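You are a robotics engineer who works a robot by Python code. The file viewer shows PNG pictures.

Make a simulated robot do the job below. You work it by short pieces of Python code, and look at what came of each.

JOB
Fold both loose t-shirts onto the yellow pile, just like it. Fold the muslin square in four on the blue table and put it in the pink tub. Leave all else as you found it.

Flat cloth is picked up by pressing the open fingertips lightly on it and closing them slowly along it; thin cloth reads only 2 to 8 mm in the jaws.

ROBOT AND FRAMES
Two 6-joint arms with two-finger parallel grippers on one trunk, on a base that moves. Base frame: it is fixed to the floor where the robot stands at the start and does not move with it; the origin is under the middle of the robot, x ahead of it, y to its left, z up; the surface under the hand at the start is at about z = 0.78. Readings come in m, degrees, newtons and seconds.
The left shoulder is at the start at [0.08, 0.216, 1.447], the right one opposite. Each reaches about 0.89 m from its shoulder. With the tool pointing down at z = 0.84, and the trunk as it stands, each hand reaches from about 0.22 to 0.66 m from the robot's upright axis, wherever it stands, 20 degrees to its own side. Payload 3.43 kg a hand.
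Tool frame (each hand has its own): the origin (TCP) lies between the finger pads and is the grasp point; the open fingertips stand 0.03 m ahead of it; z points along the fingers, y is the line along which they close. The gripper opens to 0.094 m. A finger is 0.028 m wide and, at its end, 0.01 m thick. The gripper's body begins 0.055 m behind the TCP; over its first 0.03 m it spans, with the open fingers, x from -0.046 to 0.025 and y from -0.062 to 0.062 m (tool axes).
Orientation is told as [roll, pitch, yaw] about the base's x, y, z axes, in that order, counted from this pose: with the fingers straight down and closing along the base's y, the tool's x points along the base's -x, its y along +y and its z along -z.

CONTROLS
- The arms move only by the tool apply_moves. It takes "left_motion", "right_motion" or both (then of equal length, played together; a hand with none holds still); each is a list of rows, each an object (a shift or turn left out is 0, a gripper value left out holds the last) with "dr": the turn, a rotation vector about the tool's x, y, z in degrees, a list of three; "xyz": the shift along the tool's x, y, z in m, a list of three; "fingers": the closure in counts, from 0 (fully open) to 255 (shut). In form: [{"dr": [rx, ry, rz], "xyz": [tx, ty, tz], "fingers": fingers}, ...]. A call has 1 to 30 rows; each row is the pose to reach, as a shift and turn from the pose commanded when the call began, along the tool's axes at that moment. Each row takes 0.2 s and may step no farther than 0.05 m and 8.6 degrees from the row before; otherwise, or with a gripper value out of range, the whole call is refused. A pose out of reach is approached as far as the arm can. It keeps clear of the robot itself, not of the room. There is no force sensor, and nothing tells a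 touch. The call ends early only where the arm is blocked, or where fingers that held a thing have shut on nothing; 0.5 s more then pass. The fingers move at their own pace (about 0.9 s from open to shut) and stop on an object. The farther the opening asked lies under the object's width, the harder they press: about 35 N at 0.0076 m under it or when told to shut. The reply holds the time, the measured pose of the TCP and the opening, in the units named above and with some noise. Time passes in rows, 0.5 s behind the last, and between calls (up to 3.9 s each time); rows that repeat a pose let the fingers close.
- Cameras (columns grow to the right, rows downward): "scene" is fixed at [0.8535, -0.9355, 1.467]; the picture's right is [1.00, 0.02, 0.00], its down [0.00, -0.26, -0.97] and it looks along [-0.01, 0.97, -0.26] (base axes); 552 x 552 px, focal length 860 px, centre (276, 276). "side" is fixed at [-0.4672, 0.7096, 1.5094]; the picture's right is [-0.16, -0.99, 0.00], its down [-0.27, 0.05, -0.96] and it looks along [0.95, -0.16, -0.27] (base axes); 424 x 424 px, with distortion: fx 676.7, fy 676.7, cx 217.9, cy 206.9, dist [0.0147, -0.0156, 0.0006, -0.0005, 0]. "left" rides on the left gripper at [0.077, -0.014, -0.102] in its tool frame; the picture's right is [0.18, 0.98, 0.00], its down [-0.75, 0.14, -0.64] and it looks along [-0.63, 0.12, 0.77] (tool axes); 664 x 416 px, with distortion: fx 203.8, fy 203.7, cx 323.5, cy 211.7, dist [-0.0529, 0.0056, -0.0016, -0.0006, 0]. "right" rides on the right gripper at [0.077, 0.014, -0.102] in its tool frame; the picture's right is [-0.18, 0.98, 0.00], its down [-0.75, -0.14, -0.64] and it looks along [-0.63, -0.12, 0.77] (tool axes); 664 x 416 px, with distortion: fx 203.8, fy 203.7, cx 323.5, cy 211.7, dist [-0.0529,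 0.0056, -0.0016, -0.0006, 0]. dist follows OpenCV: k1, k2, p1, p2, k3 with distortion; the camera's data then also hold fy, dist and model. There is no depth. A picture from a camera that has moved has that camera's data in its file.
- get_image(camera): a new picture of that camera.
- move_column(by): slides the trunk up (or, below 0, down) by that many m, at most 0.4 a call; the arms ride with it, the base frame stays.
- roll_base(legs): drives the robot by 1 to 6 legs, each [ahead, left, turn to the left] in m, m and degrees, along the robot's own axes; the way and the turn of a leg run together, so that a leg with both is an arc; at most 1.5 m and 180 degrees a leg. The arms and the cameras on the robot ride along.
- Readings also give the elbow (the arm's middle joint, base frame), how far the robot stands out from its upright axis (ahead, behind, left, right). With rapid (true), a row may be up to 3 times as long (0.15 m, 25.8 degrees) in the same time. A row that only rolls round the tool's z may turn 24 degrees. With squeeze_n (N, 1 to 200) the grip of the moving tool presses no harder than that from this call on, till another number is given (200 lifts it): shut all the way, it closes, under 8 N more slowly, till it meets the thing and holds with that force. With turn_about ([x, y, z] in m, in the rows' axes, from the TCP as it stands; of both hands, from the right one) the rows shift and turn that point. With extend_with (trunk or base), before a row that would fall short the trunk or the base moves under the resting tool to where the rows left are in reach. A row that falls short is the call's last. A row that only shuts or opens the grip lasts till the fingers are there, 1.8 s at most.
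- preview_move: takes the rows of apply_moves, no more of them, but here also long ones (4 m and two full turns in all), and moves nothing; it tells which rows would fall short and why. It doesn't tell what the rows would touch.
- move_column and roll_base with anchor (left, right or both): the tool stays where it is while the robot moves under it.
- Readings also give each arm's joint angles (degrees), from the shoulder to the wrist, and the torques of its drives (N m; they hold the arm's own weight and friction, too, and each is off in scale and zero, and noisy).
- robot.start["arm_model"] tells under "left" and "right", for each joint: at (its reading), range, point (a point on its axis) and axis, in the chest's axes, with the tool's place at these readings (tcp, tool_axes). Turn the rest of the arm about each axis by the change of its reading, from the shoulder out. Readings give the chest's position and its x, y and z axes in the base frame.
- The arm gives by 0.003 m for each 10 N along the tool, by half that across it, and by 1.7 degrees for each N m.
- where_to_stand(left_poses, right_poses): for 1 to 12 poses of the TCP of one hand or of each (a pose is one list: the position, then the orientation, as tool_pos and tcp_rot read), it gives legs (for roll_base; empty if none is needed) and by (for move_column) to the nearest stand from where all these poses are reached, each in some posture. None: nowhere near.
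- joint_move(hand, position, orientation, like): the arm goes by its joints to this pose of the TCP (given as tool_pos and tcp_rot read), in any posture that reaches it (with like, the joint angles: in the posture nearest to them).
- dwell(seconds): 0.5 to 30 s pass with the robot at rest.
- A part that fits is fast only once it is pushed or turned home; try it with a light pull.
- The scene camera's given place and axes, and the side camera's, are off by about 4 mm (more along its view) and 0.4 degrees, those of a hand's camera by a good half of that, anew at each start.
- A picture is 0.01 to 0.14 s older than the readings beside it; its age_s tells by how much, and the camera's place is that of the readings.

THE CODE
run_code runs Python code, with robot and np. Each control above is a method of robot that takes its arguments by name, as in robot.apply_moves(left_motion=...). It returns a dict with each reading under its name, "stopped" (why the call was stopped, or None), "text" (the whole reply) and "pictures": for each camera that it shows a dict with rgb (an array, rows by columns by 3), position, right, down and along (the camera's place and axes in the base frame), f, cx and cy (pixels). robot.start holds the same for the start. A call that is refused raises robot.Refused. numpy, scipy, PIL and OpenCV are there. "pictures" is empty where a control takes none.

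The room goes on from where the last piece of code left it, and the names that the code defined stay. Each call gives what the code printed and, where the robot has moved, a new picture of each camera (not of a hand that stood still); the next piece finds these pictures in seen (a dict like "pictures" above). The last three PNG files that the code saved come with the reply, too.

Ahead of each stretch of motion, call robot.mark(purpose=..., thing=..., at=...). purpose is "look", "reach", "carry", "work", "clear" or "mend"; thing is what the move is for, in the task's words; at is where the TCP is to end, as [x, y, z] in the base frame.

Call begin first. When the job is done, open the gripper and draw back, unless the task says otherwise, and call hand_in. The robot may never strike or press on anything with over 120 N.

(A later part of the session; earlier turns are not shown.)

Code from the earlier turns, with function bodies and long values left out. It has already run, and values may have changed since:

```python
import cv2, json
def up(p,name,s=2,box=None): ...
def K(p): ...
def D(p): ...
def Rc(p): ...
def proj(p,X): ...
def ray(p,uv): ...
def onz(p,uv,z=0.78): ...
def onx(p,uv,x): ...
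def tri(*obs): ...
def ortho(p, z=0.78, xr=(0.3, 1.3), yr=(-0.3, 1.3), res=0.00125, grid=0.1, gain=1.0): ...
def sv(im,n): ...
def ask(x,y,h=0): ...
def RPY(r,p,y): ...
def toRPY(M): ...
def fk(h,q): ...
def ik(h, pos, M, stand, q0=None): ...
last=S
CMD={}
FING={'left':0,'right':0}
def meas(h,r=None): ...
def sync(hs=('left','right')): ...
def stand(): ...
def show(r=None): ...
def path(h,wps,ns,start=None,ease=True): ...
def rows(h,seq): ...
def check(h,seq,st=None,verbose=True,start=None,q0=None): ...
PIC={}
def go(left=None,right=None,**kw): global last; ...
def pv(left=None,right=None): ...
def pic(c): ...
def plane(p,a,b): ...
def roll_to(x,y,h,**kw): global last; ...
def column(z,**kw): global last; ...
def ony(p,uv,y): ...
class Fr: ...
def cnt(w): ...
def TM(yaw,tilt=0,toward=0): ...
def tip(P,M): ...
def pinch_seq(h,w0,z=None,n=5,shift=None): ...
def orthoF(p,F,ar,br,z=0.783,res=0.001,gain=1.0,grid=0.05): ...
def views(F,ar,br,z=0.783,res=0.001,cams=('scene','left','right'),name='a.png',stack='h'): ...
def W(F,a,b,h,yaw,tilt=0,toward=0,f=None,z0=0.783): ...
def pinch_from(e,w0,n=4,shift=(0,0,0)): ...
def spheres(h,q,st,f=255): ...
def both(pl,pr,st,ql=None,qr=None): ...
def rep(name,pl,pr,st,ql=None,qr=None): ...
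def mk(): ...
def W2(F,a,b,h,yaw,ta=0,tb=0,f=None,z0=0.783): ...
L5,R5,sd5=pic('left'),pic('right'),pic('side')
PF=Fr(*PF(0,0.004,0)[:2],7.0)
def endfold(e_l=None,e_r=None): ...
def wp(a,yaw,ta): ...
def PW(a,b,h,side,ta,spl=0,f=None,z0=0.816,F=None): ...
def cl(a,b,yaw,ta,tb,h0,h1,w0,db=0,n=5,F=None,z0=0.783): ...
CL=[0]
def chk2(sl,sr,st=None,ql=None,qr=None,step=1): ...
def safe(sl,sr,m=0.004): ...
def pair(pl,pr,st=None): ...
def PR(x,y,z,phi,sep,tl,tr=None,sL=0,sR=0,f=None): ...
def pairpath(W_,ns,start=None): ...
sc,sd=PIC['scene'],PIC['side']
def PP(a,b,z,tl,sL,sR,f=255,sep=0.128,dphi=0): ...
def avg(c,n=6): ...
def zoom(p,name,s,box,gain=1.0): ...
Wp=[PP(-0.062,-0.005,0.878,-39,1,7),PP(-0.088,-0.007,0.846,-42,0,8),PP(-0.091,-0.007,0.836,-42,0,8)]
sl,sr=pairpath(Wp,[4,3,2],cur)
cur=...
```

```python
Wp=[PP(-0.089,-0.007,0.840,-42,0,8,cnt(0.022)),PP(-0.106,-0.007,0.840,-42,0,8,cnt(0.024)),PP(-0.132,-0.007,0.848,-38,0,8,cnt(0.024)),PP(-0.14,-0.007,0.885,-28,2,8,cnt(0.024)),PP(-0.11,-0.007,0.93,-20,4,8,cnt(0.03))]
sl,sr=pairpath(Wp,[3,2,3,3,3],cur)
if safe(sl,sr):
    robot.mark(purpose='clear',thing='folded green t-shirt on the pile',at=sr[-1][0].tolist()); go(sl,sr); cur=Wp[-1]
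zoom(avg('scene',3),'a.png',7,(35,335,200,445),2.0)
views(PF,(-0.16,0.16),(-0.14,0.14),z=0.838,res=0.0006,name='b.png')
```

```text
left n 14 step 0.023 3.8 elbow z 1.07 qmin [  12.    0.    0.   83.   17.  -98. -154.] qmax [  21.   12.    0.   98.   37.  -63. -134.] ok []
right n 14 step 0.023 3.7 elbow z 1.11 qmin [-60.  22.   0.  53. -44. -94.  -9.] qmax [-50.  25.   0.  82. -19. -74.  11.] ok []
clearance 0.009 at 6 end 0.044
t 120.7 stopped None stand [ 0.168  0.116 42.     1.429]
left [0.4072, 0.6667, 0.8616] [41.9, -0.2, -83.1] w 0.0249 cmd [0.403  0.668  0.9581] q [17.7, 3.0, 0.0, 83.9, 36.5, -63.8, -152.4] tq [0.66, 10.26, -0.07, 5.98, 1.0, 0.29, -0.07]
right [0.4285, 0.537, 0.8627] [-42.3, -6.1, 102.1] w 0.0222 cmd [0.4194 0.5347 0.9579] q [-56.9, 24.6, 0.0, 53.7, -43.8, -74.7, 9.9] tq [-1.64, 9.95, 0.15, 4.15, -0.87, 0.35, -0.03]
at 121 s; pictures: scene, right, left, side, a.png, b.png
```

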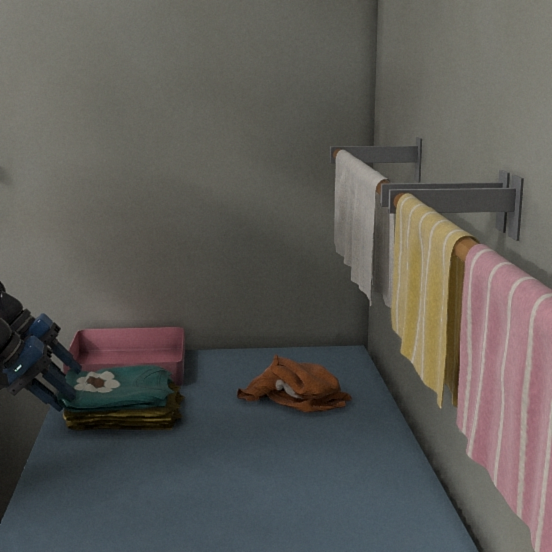

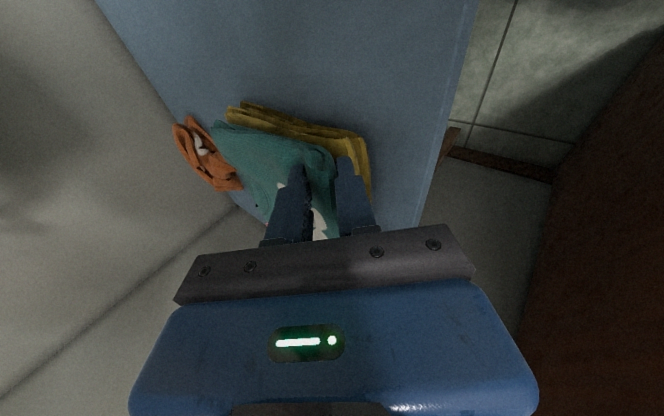

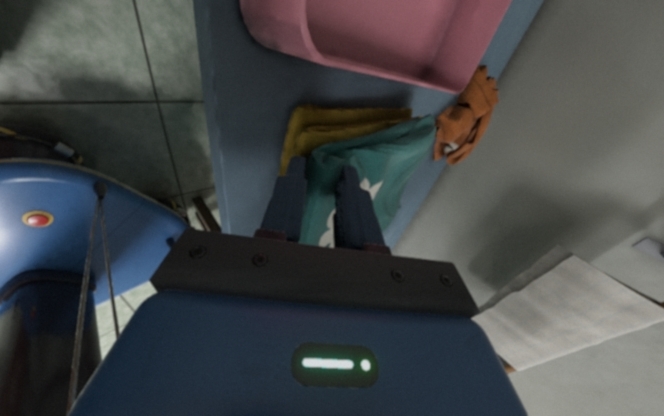

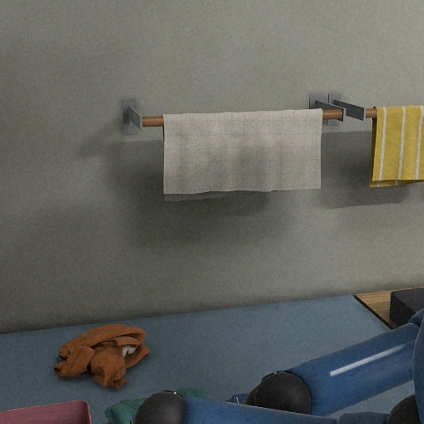

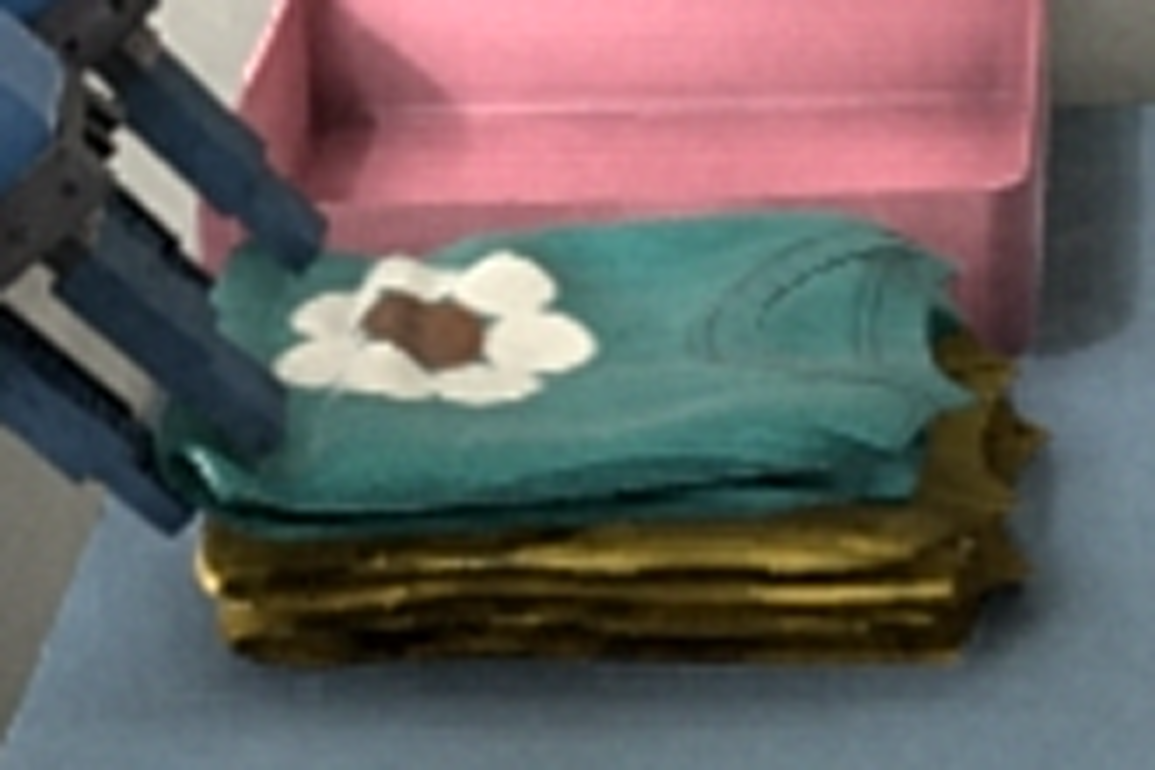

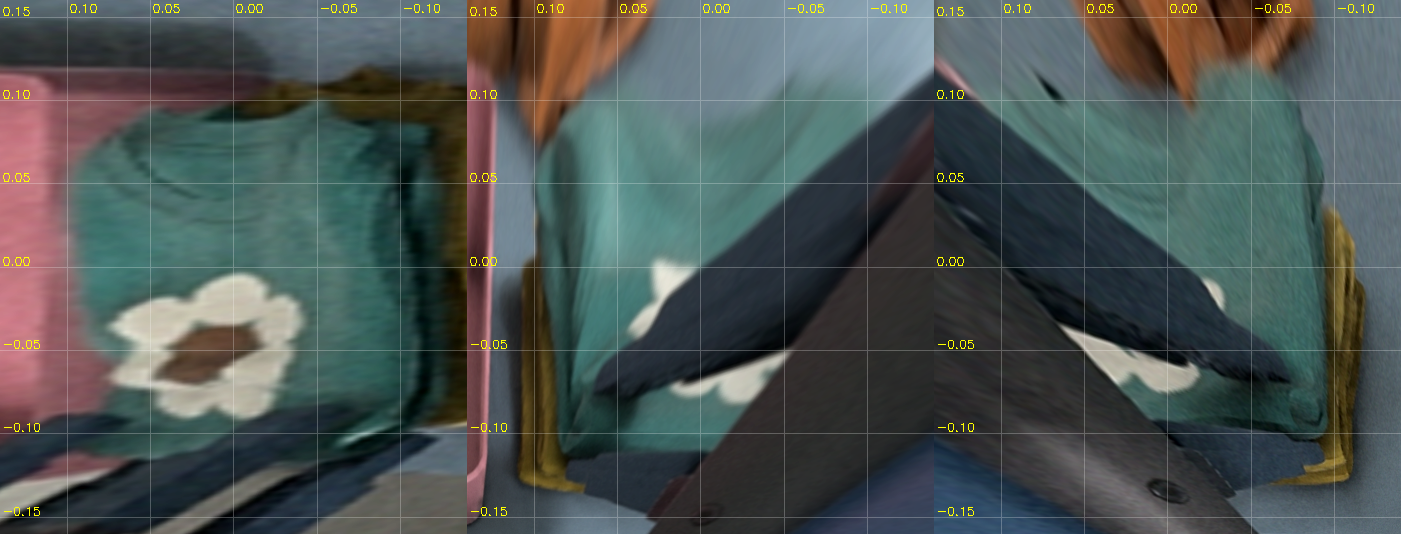

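```python
print(last['text'])
```

```text
clock: 120.7
left_tool_pos: [0.4072, 0.6667, 0.8616]
left_tcp_rot: [41.9, -0.2, -83.1]
left_gripper_width: 0.0249
left_joint angles: [17.7, 3.0, 0.0, 83.9, 36.5, -63.8, -152.4]
left_joint torques: [0.66, 10.26, -0.07, 5.98, 1.0, 0.29, -0.07]
left_elbow: [0.112, 0.379, 1.069]
right_tool_pos: [0.4285, 0.537, 0.8627]
right_tcp_rot: [-42.3, -6.1, 102.1]
right_gripper_width: 0.0222
right_joint angles: [-56.9, 24.6, 0.0, 53.7, -43.8, -74.7, 9.9]
right_joint torques: [-1.64, 9.95, 0.15, 4.15, -0.87, 0.35, -0.03]
right_elbow: [0.344, 0.192, 1.115]
right hand out of reach, approached as far as the arm can: row 4 (row 4: the arm would meet the robot's body; short by 0.003 m and 0.0 degrees)
left joints allow a turn about the tool's z of: [20.0, -320.0]
right joints allow a turn about the tool's z of: [160.0, -180.0]
trunk travel left (down, up): [-0.761, 0.079]
robot x, y, heading: [0.1682, 0.1163, 42.0]
stands out: [0.58, 0.41, 0.39, 0.37]
chest position: [0.169, 0.1171, 1.4289]
chest axes: [[0.7431, 0.6692, -0.0002], [-0.6692, 0.7431, -0.0001], [0.0001, 0.0002, 1.0]]
at 121 s; pictures: none, as the robot has not moved
```

```python
def go(left=None,right=None,**kw):
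    global last
    n=len(left or right)
    for a in range(0,n,30):
        args={}
        if left: args['left_motion']=rows('left',left[a:a+30])
        if right: args['right_motion']=rows('right',right[a:a+30])
        last=robot.apply_moves(**args,**kw)
        for h,s in(('left',left),('right',right)):
            if s: e=s[a:a+30][-1]; CMD[h]=(np.array(e[0]),e[1]); FING[h]=e[2]
        if last['stopped'] or 'out of reach' in last['text']:
            print('STOPPED',last['stopped'],[l for l in last['text'].split('\n') if 'reach' in l]); sync([h for h,s in(('left',left),('right',right)) if s]); show(); return False
    show(); return True
def pvok(left=None,right=None):
    args={}
    if left: args['left_motion']=rows('left',left[:30])
    if right: args['right_motion']=rows('right',right[:30])
    t=robot.preview_move(**args)['text']
    if 'every row is in reach' not in t: print('PREVIEW',t); return False
    return True
def safe(sl,sr,m=0.004):
    ok=True
    if sl: ok&=check('left',sl)
    if sr: ok&=check('right',sr)
    n=len(sl or sr); chk2(sl or [CMD['left']+(FING['left'],)]*n,sr or [CMD['right']+(FING['right'],)]*n)
    return ok and CL[0]>=m and pvok(sl,sr)
sync(); FING.update(left=cnt(0.024),right=cnt(0.024))
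cur=PP(-0.092,-0.007,0.840,-42,0,8,cnt(0.024))
Wp=[PP(-0.108,-0.007,0.839,-35,0,7,cnt(0.024)),PP(-0.128,-0.007,0.848,-26,0,6,cnt(0.024)),PP(-0.130,-0.007,0.88,-22,2,6,cnt(0.024)),PP(-0.10,-0.007,0.92,-18,4,6,cnt(0.03))]
sl,sr=pairpath(Wp,[3,3,3,3],cur)
if safe(sl,sr): go(sl,sr); cur=Wp[-1]
zoom(avg('scene',3),'a.png',7,(35,335,200,445),2.0)
views(PF,(-0.16,0.16),(-0.14,0.14),z=0.838,res=0.0006,name='b.png')
```

```text
left n 12 step 0.021 3.3 elbow z 1.07 qmin [  10.    3.    0.   84.   16.  -97. -150.] qmax [  17.   14.    0.   95.   34.  -65. -133.] ok []
right n 12 step 0.021 3.4 elbow z 1.11 qmin [-57.  23.   0.  55. -41. -93. -10.] qmax [-48.  24.   0.  78. -17. -75.   9.] ok []
clearance 0.017 at 1 end 0.042
t 123.6 stopped None stand [ 0.168  0.116 42.     1.429]
left [0.4138, 0.6689, 0.9486] [18.0, -3.7, -83.9] w 0.0298 cmd [0.4139 0.6693 0.9485] q [10.3, 13.5, 0.0, 93.7, 15.5, -96.7, -132.4] tq [0.79, 12.56, -0.07, 6.07, 0.54, 0.17, -0.08]
right [0.4299, 0.5366, 0.9481] [-18.2, -5.6, 99.2] w 0.03 cmd [0.4301 0.5371 0.9484] q [-48.3, 23.6, 0.0, 78.4, -17.1, -93.5, -10.3] tq [-0.97, 10.45, -0.06, 4.14, -0.4, 0.61, -0.01]
at 124 s; pictures: scene, right, left, side, a.png, b.png
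```

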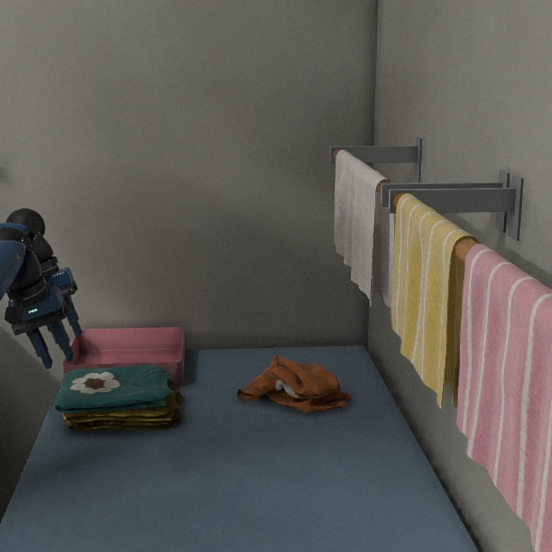

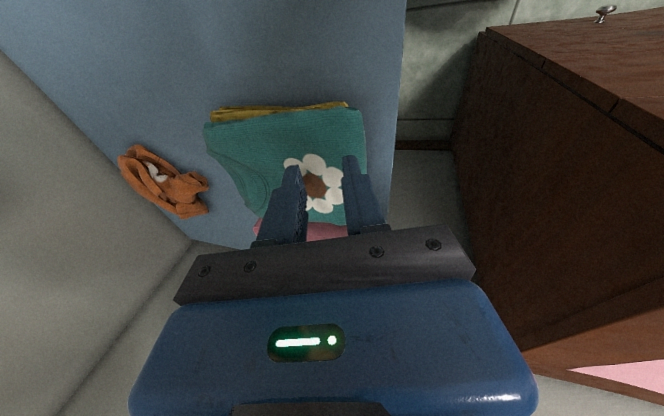

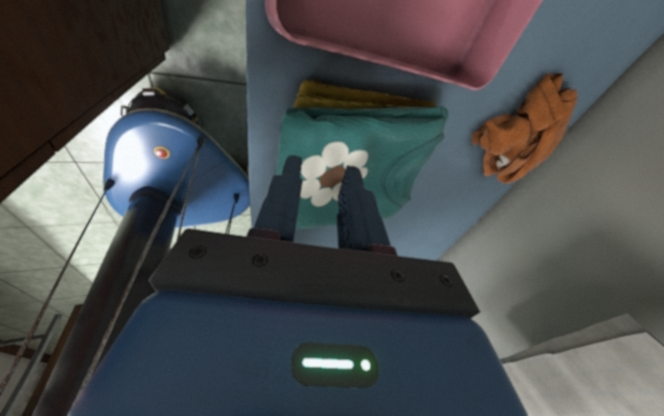

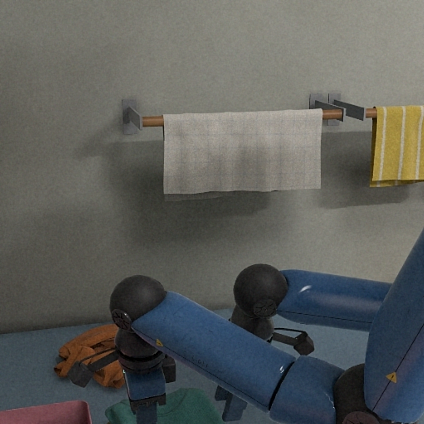

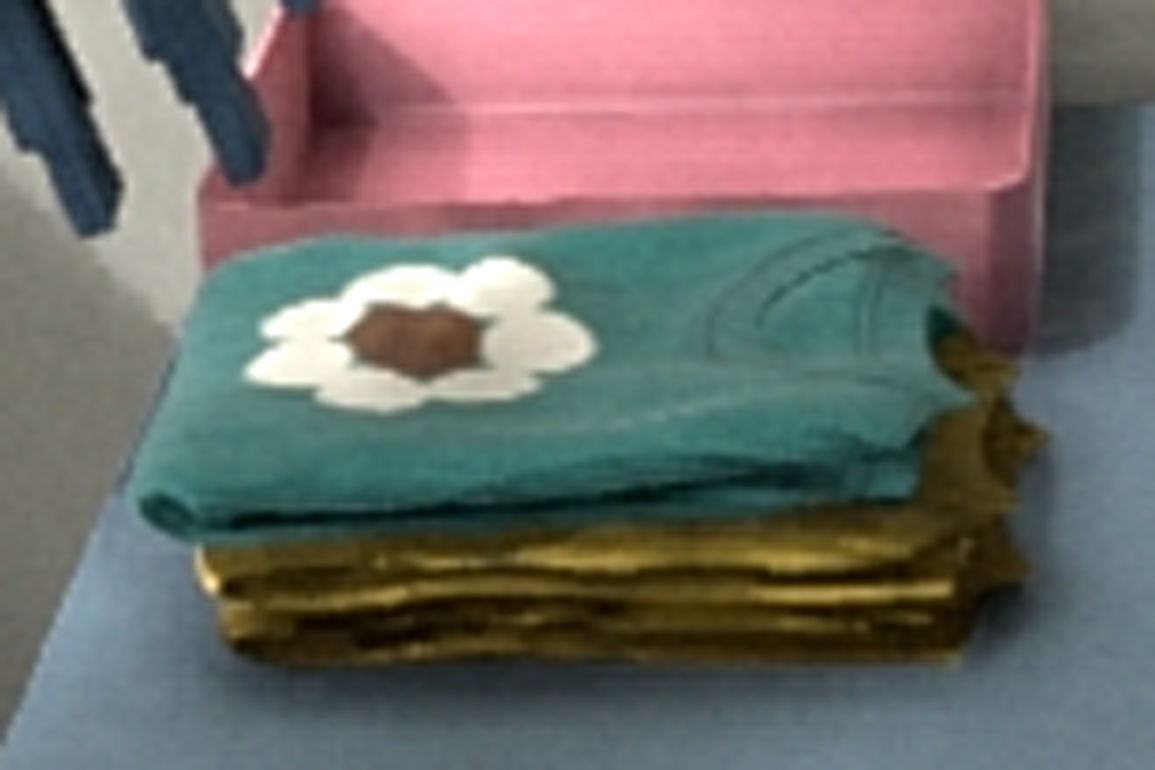

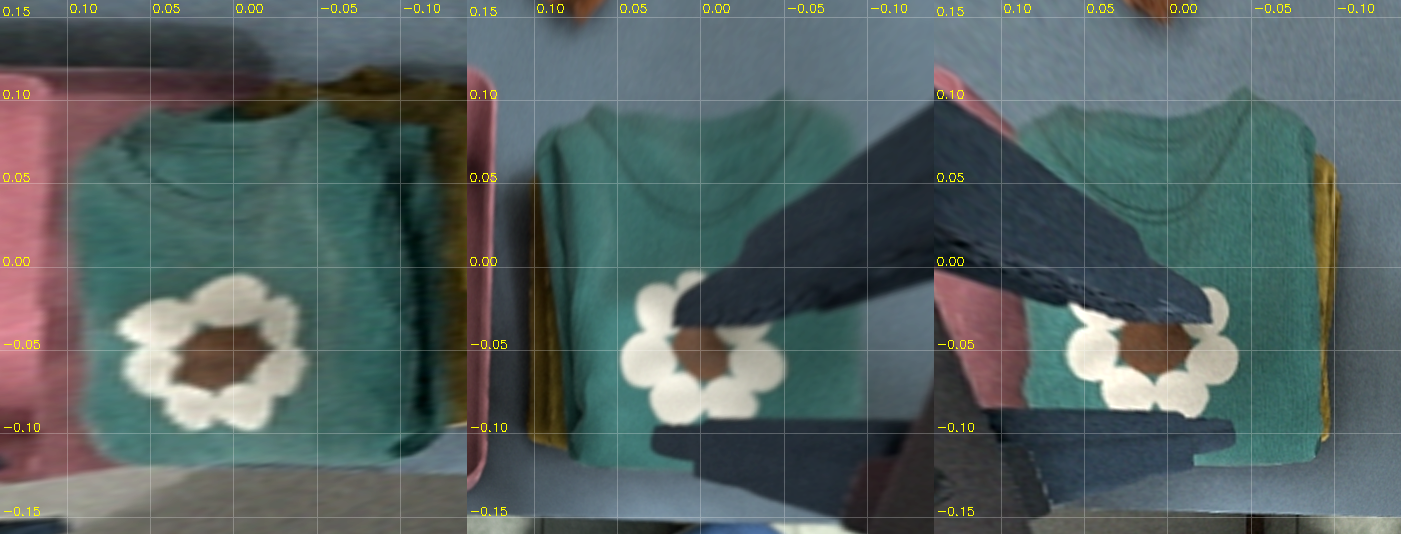

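```python
zoom(avg('scene',8),'a.png',10,(230,345,358,420),2.0); zoom(avg('side',8),'b.png',11,(45,315,160,395),1.8)
LO,RO=avg('left',8),avg('right',8)
def crop(p,box,s,g): return cv2.resize(np.clip(p['rgb'][box[1]:box[3],box[0]:box[2]]*g,0,255).astype(np.uint8),None,fx=s,fy=s,interpolation=cv2.INTER_CUBIC)
sv(np.vstack([np.hstack([crop(LO,(460,65,590,195),6,1.8),crop(RO,(100,120,230,250),6,1.8)]),np.hstack([crop(L5,(490,180,646,336),5,1.6),crop(R5,(8,200,164,356),5,1.6)])]),'c.png')
```

```text
at 124 s; pictures: a.png, b.png, c.png
```

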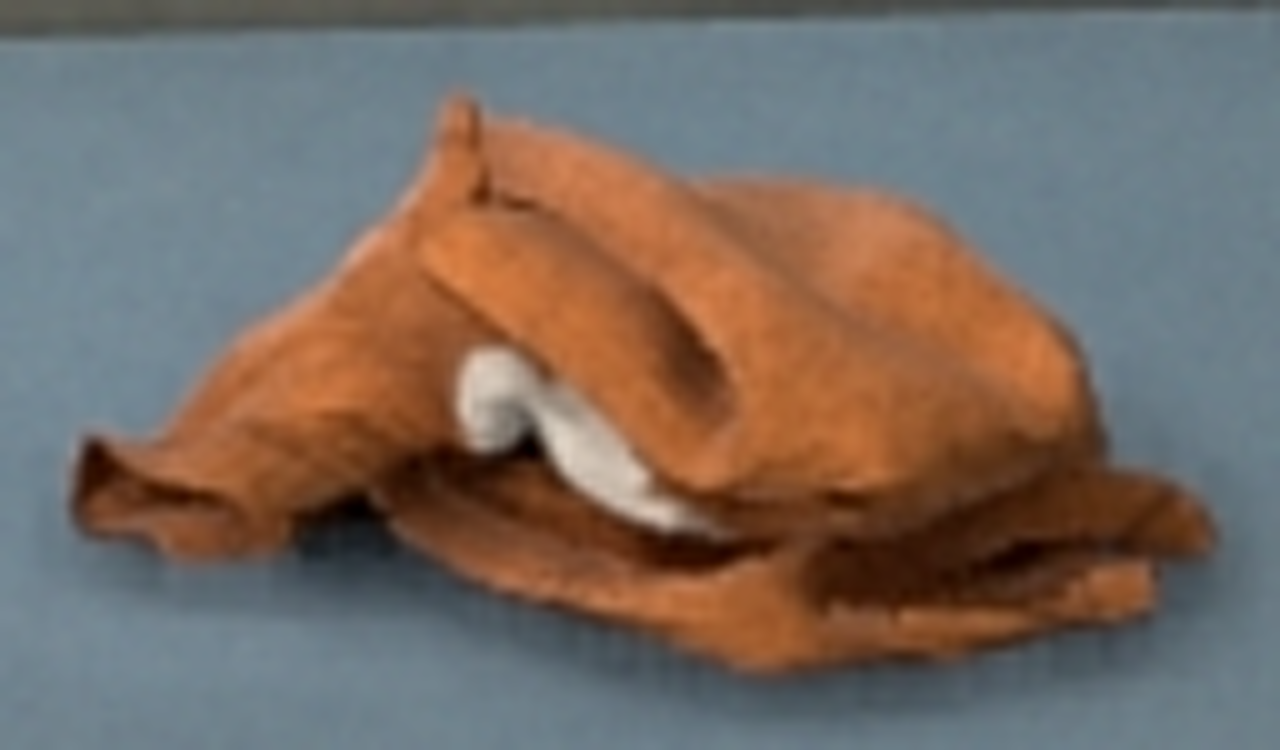

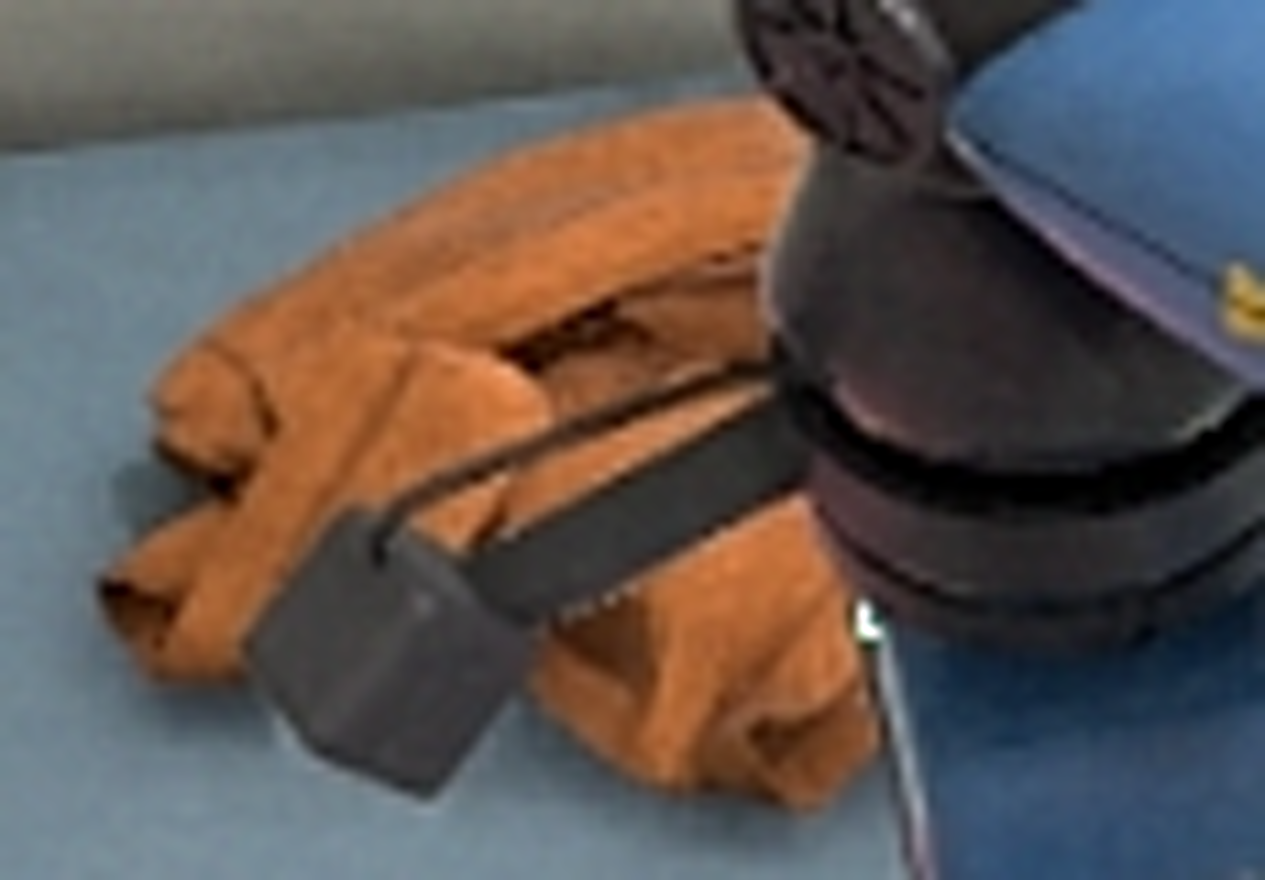

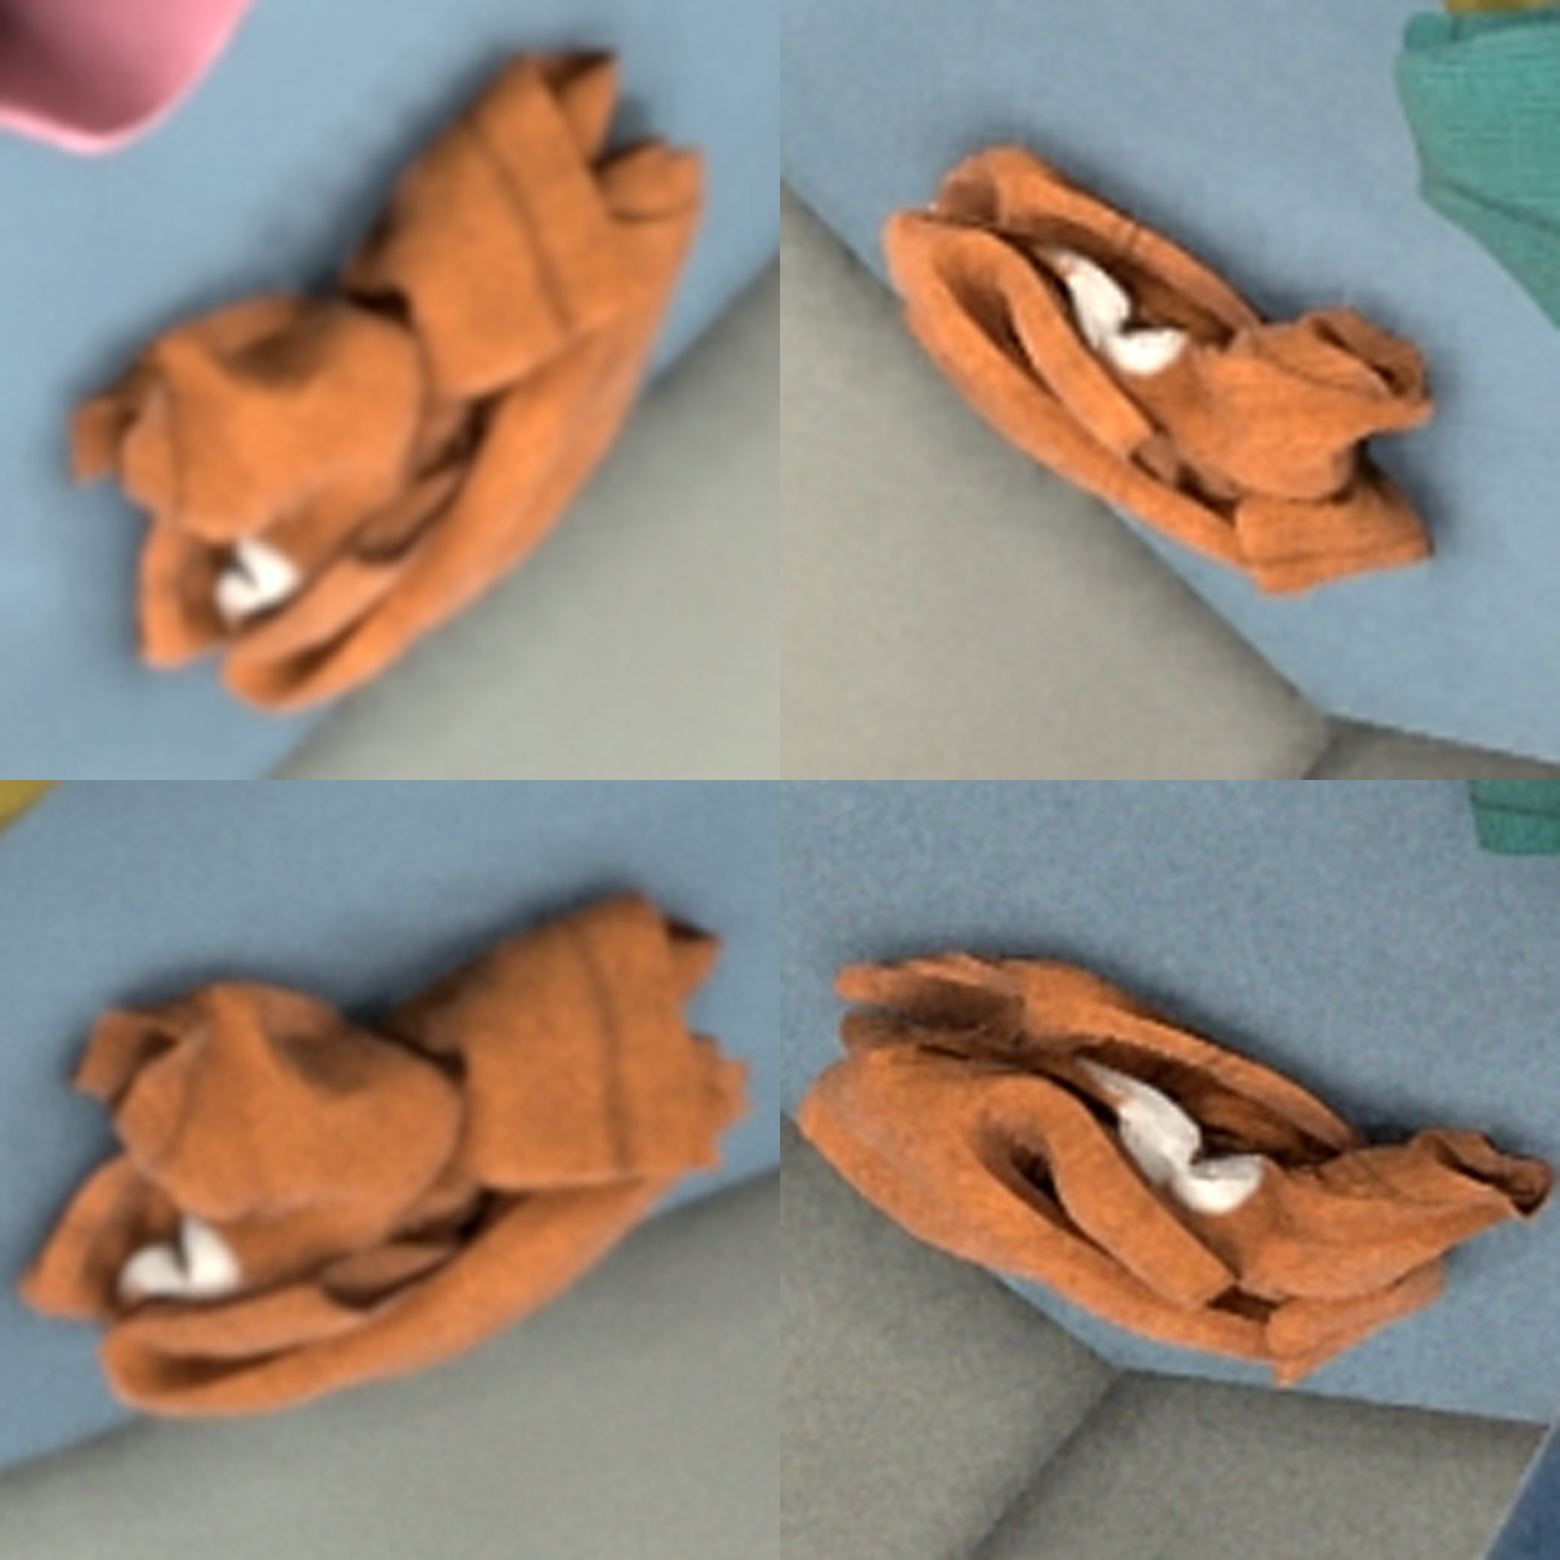

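```python
sc=PIC['scene']
def U(box,s,x,y): return [box[0]+(x+.5)/s-.5,box[1]+(y+.5)/s-.5]
bs,bl_,br_=(230,345),(460,65),(100,120)
print('cuff top corner',tri((sc,U(bs,10,88,440)),(RO,U(br_,6,1430-780,408)),(R5,U((8,200),5,1535-780,1212-780))))
print('cuff low',tri((sc,U(bs,10,190,550)),(RO,U(br_,6,1330-780,310)),(R5,U((8,200),5,1440-780,1135-780))))
print('petal',tri((sc,U(bs,10,490,390)),(RO,U(br_,6,1150-780,350)),(LO,U(bl_,6,265,570))))
print('hem peak',tri((sc,U(bs,10,460,95)),(RO,U(br_,6,1275-780,590)),(R5,U((8,200),5,1283-780,1380-780))))
sv(np.hstack([ortho(p,0.80,(0.68,1.02),(0.58,0.92),0.0006,0.05,1.7) for p in (LO,RO,sc)]),'a.png')
```

```text
cuff top corner (array([0.753 , 0.7183, 0.7916]), [0.0028, 0.0021, 0.0038])
cuff low (array([0.7779, 0.6783, 0.7873]), [0.0061, 0.0041, 0.0067])
petal (array([0.8347, 0.6844, 0.8186]), [0.0031, 0.0007, 0.0027])
hem peak (array([0.8273, 0.7829, 0.8443]), [0.0021, 0.0016, 0.0028])
at 124 s; pictures: a.png
```

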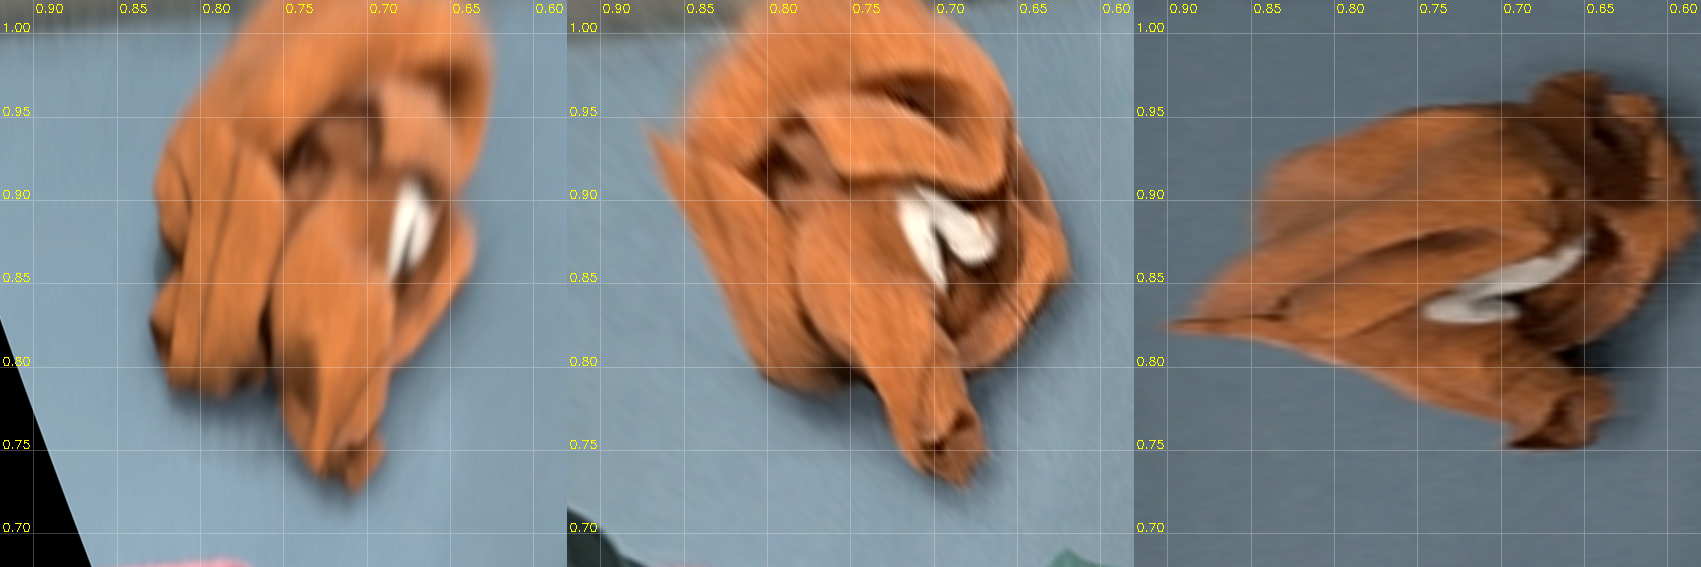

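```python
robot.mark(purpose='reach',thing='orange t-shirt, its sleeve',at=[0.765,0.712,0.815])
roll_to(0.175,0.205,5)
def T(x,y,z,yaw,tilt=0,toward=None,f=None):
    M=TM(yaw,tilt,yaw+180 if toward is None else toward); return (tip([x,y,z],M),M,f)
sl=path('left',[T(0.72,0.60,0.93,-55,22,200,f=cnt(0.07)),T(0.755,0.70,0.90,5,27,195,f=cnt(0.085)),T(0.765,0.712,0.855,12,28,192)],[9,9,3])
sr=path('right',[T(0.62,0.28,0.93,55,18,180),T(0.60,0.17,0.96,40,20,190,f=cnt(0.06)),T(0.60,0.16,0.965,38,20,190)],[9,9,3])
ok=safe(sl,sr)
```

```text
t 125.9 stopped None stand [0.178 0.206 5.5   1.429]
left [0.701, 0.502, 0.9487] [18.1, -3.7, -120.6] w 0.0298 cmd [0.701  0.502  0.9487] q [10.4, 13.4, 0.0, 93.7, 15.6, -96.7, -132.5] tq [0.63, 12.63, -0.07, 6.14, 0.49, 0.17, -0.04]
right [0.6347, 0.3862, 0.9483] [-18.2, -5.6, 62.5] w 0.03 cmd [0.6347 0.3862 0.9483] q [-48.3, 23.6, 0.0, 78.4, -17.1, -93.5, -10.3] tq [-0.78, 10.35, 0.29, 4.58, -0.48, 0.51, 0.08]
left n 21 step 0.019 7.2 elbow z 1.08 qmin [  11.   11.    0.   64.   -0.  -95. -126.] qmax [ 26.  24.   0.  98.  15. -62. -23.] ok []
right n 21 step 0.016 1.8 elbow z 1.06 qmin [ -48.   -8.    0.   82.  -17. -100.  -12.] qmax [-26.  21.   0. 127.  -7. -94.  -9.] ok []
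clearance 0.057 at 0 end 0.279
at 126 s; pictures: scene, right, left, side
```

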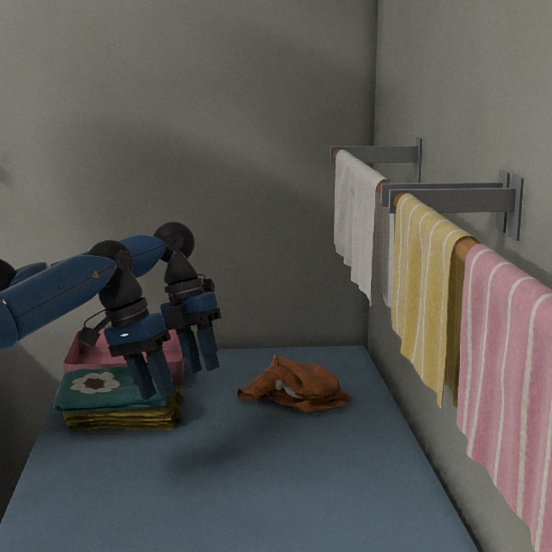

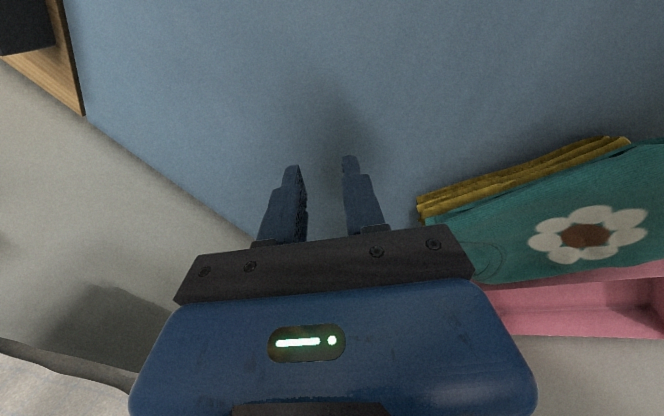

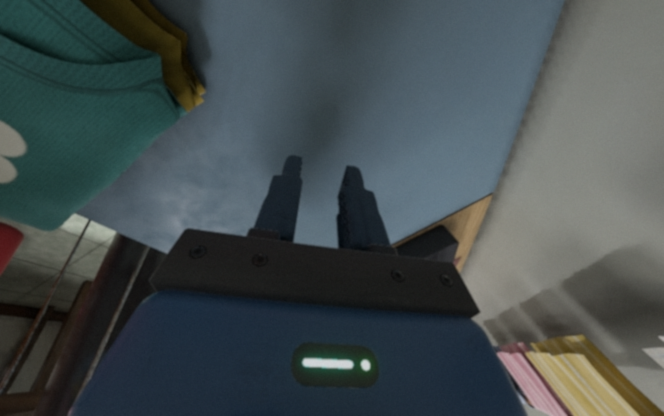

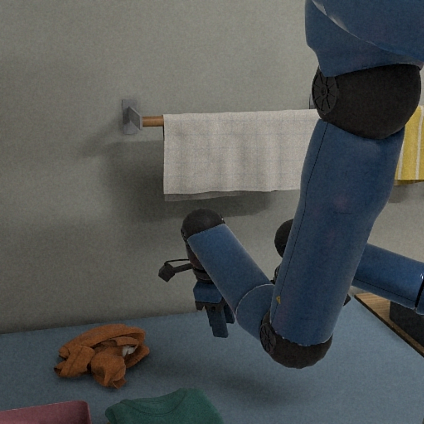

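```python
sl=path('left',[T(0.72,0.60,0.93,-55,18,200,f=cnt(0.07)),T(0.758,0.70,0.90,5,19,198,f=cnt(0.085)),T(0.768,0.712,0.855,12,19,195)],[9,9,3])
print(ik('left',*T(0.770,0.712,0.785,12,19,195)[:2],stand())[:3])
if safe(sl,sr): go(sl,sr)
L6=avg('left',4); zoom(L6,'a.png',4,(180,30,520,290),1.7)
```

```text
(array([ 24.36871696,  38.33915813,   0.        ,  28.10403352,
         6.43015469, -48.22582922, -21.39122293]), np.float64(9.338586047671515e-15), np.float64(4.599606493220946e-13))
left n 21 step 0.019 7.2 elbow z 1.08 qmin [  11.   12.    0.   56.   -0.  -96. -126.] qmax [ 24.  30.   0.  97.  14. -68. -19.] ok []
right n 21 step 0.016 1.8 elbow z 1.06 qmin [ -48.   -8.    0.   82.  -17. -100.  -12.] qmax [-26.  21.   0. 127.  -7. -94.  -9.] ok []
clearance 0.056 at 0 end 0.279
t 131.1 stopped None stand [0.178 0.206 5.5   1.429]
left [0.7594, 0.7102, 0.8829] [1.3, -18.7, 11.7] w 0.0861 cmd [0.7586 0.7095 0.8834] q [24.5, 30.7, 0.0, 55.4, 4.8, -67.9, -19.0] tq [0.43, 17.88, -0.12, 6.14, 0.15, 0.18, -0.03]
right [0.5907, 0.1584, 0.9929] [-9.6, -17.5, 39.4] w 0.0599 cmd [0.5899 0.1582 0.9932] q [-25.5, -7.2, 0.0, 126.1, -7.0, -100.1, -9.5] tq [-1.21, 3.45, 0.41, 4.23, -0.1, 0.7, 0.1]
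at 131 s; pictures: scene, right, left, side, a.png
```

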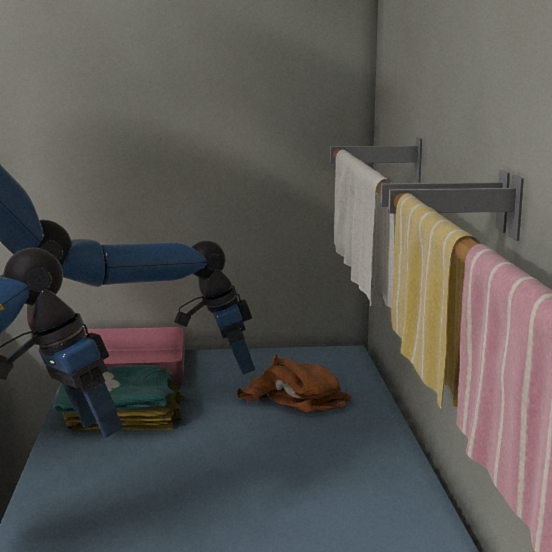

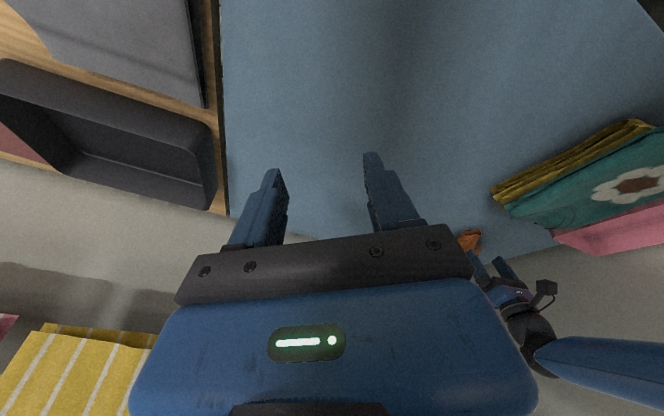

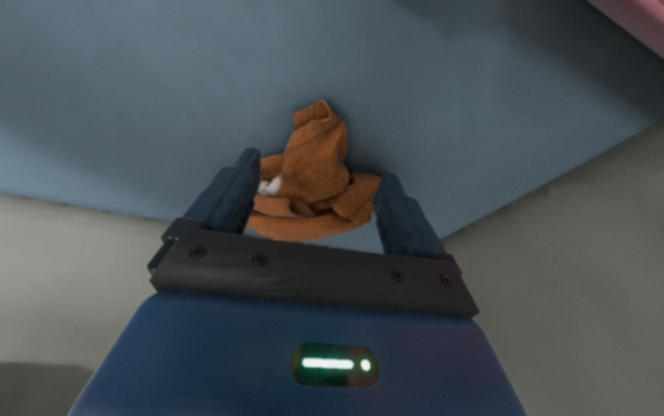

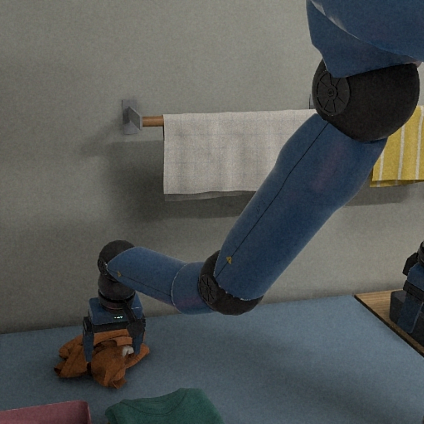

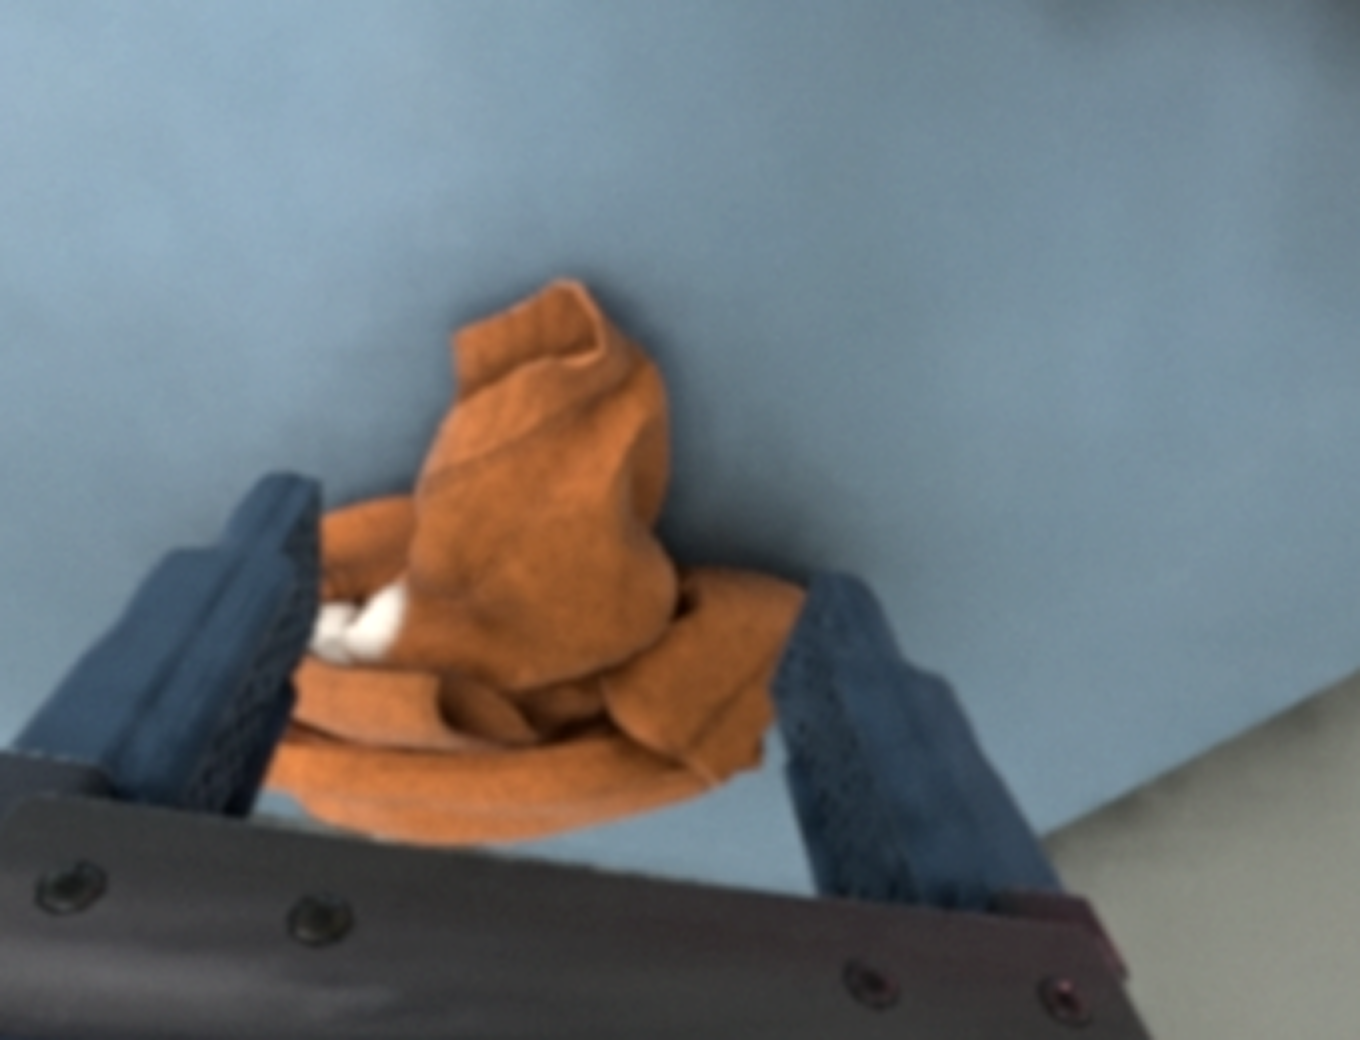

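```python
print(onz(L6,[[321,100],[294,113],[346,130],[285,150]],0.795))
sl=path('left',[T(0.770,0.711,0.80,12,19,195),T(0.770,0.711,0.787,12,19,195)],[3,2])
e=sl[-1]; sl+=[(e[0],e[1],f) for f in (70,120,170,215,255,255)]
sl+=path('left',[T(0.775,0.705,0.86,10,24,195)],[4],start=sl[-1])
if safe(sl,None):
    robot.mark(purpose='work',thing='orange t-shirt, grip the sleeve',at=sl[-1][0].tolist()); go(sl)
if last['left_gripper_width']>0.003:
    sl=path('left',[T(0.785,0.66,1.00,6,35,190),T(0.78,0.56,1.18,0,55,182),T(0.74,0.42,1.32,-5,72,175),T(0.72,0.36,1.385,-8,78,172)],[6,8,8,6])
    if safe(sl,None):
        robot.mark(purpose='work',thing='orange t-shirt, lift it to hang free',at=sl[-1][0].tolist()); go(sl)
```

```text
[[0.7459 0.7006 0.795 ]
 [0.7654 0.6837 0.795 ]
 [0.7628 0.7317 0.795 ]
 [0.8088 0.6861 0.795 ]]
left n 15 step 0.024 1.3 elbow z 1.12 qmin [ 24.  27.   0.  30.   5. -65. -21.] qmax [ 24.  37.   0.  61.   6. -49. -20.] ok []
clearance 0.274 at 14 end 0.274
t 140.9 stopped None stand [0.178 0.206 5.5   1.429]
left [0.7638, 0.7016, 0.8874] [2.2, -23.6, 9.8] w 0.0047 cmd [0.7632 0.7018 0.8874] q [24.0, 27.3, 0.0, 60.6, 6.2, -65.0, -20.6] tq [0.47, 18.25, -0.02, 6.16, 0.22, 0.4, -0.02]
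right [0.5903, 0.1581, 0.9929] [-9.6, -17.5, 39.4] w 0.0599 cmd [0.5899 0.1582 0.9932] q [-25.5, -7.2, 0.0, 126.1, -7.0, -100.1, -9.5] tq [-1.2, 2.8, 0.29, 3.92, -0.11, 0.63, 0.05]
left n 28 step 0.026 2.6 elbow z 1.09 qmin [-14.  17.   0.  68.  -0. -97. -21.] qmax [ 24.  28.   0. 146.  14. -68.   0.] BAD [(24, np.float64(0.005), np.float64(0.3)), (25, np.float64(0.008), np.float64(0.6)), (26, np.float64(0.011), np.float64(0.8)), (27, np.float64(0.013), np.float64(1.0))]
clearance 0.15 at 27 end 0.15
at 141 s; pictures: scene, left, side
```

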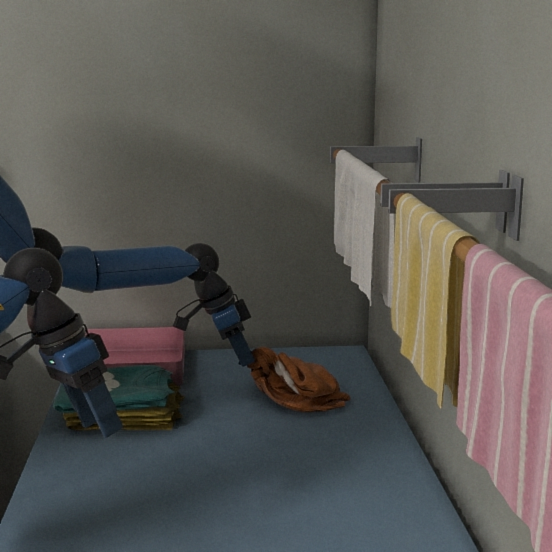

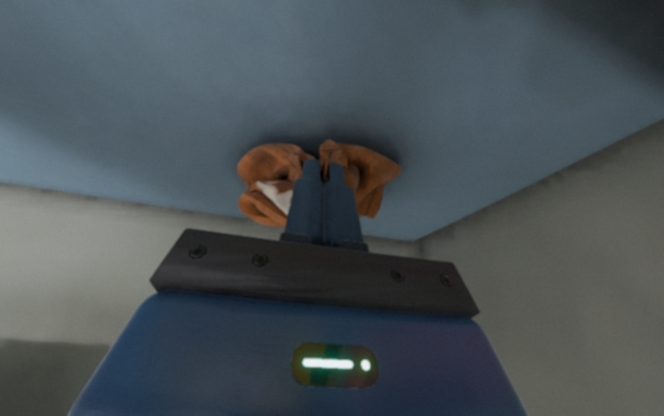

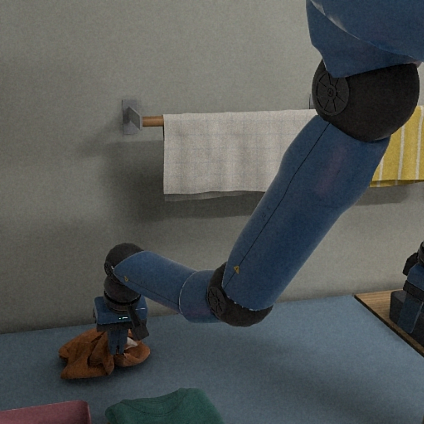

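```python
sl=path('left',[T(0.785,0.66,1.00,6,35,190),T(0.785,0.56,1.18,0,53,182),T(0.765,0.42,1.32,-5,66,175),T(0.755,0.36,1.385,-8,70,172)],[6,8,8,6])
if safe(sl,None):
    robot.mark(purpose='work',thing='orange t-shirt, lift it to hang free',at=sl[-1][0].tolist()); go(sl)
```

```text
left n 28 step 0.026 2.4 elbow z 1.10 qmin [ -13.   18.    0.   68.    1. -105.  -21.] qmax [ 24.  35.   0. 140.  14. -68.  -0.] ok []
clearance 0.141 at 27 end 0.141
t 147.2 stopped None stand [0.178 0.206 5.5   1.429]
left [0.7285, 0.3637, 1.395] [-0.2, -69.9, -7.9] w 0.0046 cmd [0.7271 0.3639 1.3953] q [-12.3, 35.0, 0.0, 139.6, 1.1, -104.7, 0.0] tq [0.85, 14.53, -0.08, 2.7, 0.15, 1.09, 0.03]
right [0.5905, 0.1579, 0.9927] [-9.6, -17.5, 39.4] w 0.0599 cmd [0.5899 0.1582 0.9932] q [-25.5, -7.2, 0.0, 126.1, -7.0, -100.1, -9.5] tq [-0.62, 3.5, 0.01, 3.95, -0.05, 0.63, 0.07]
at 147 s; pictures: scene, left, side
```

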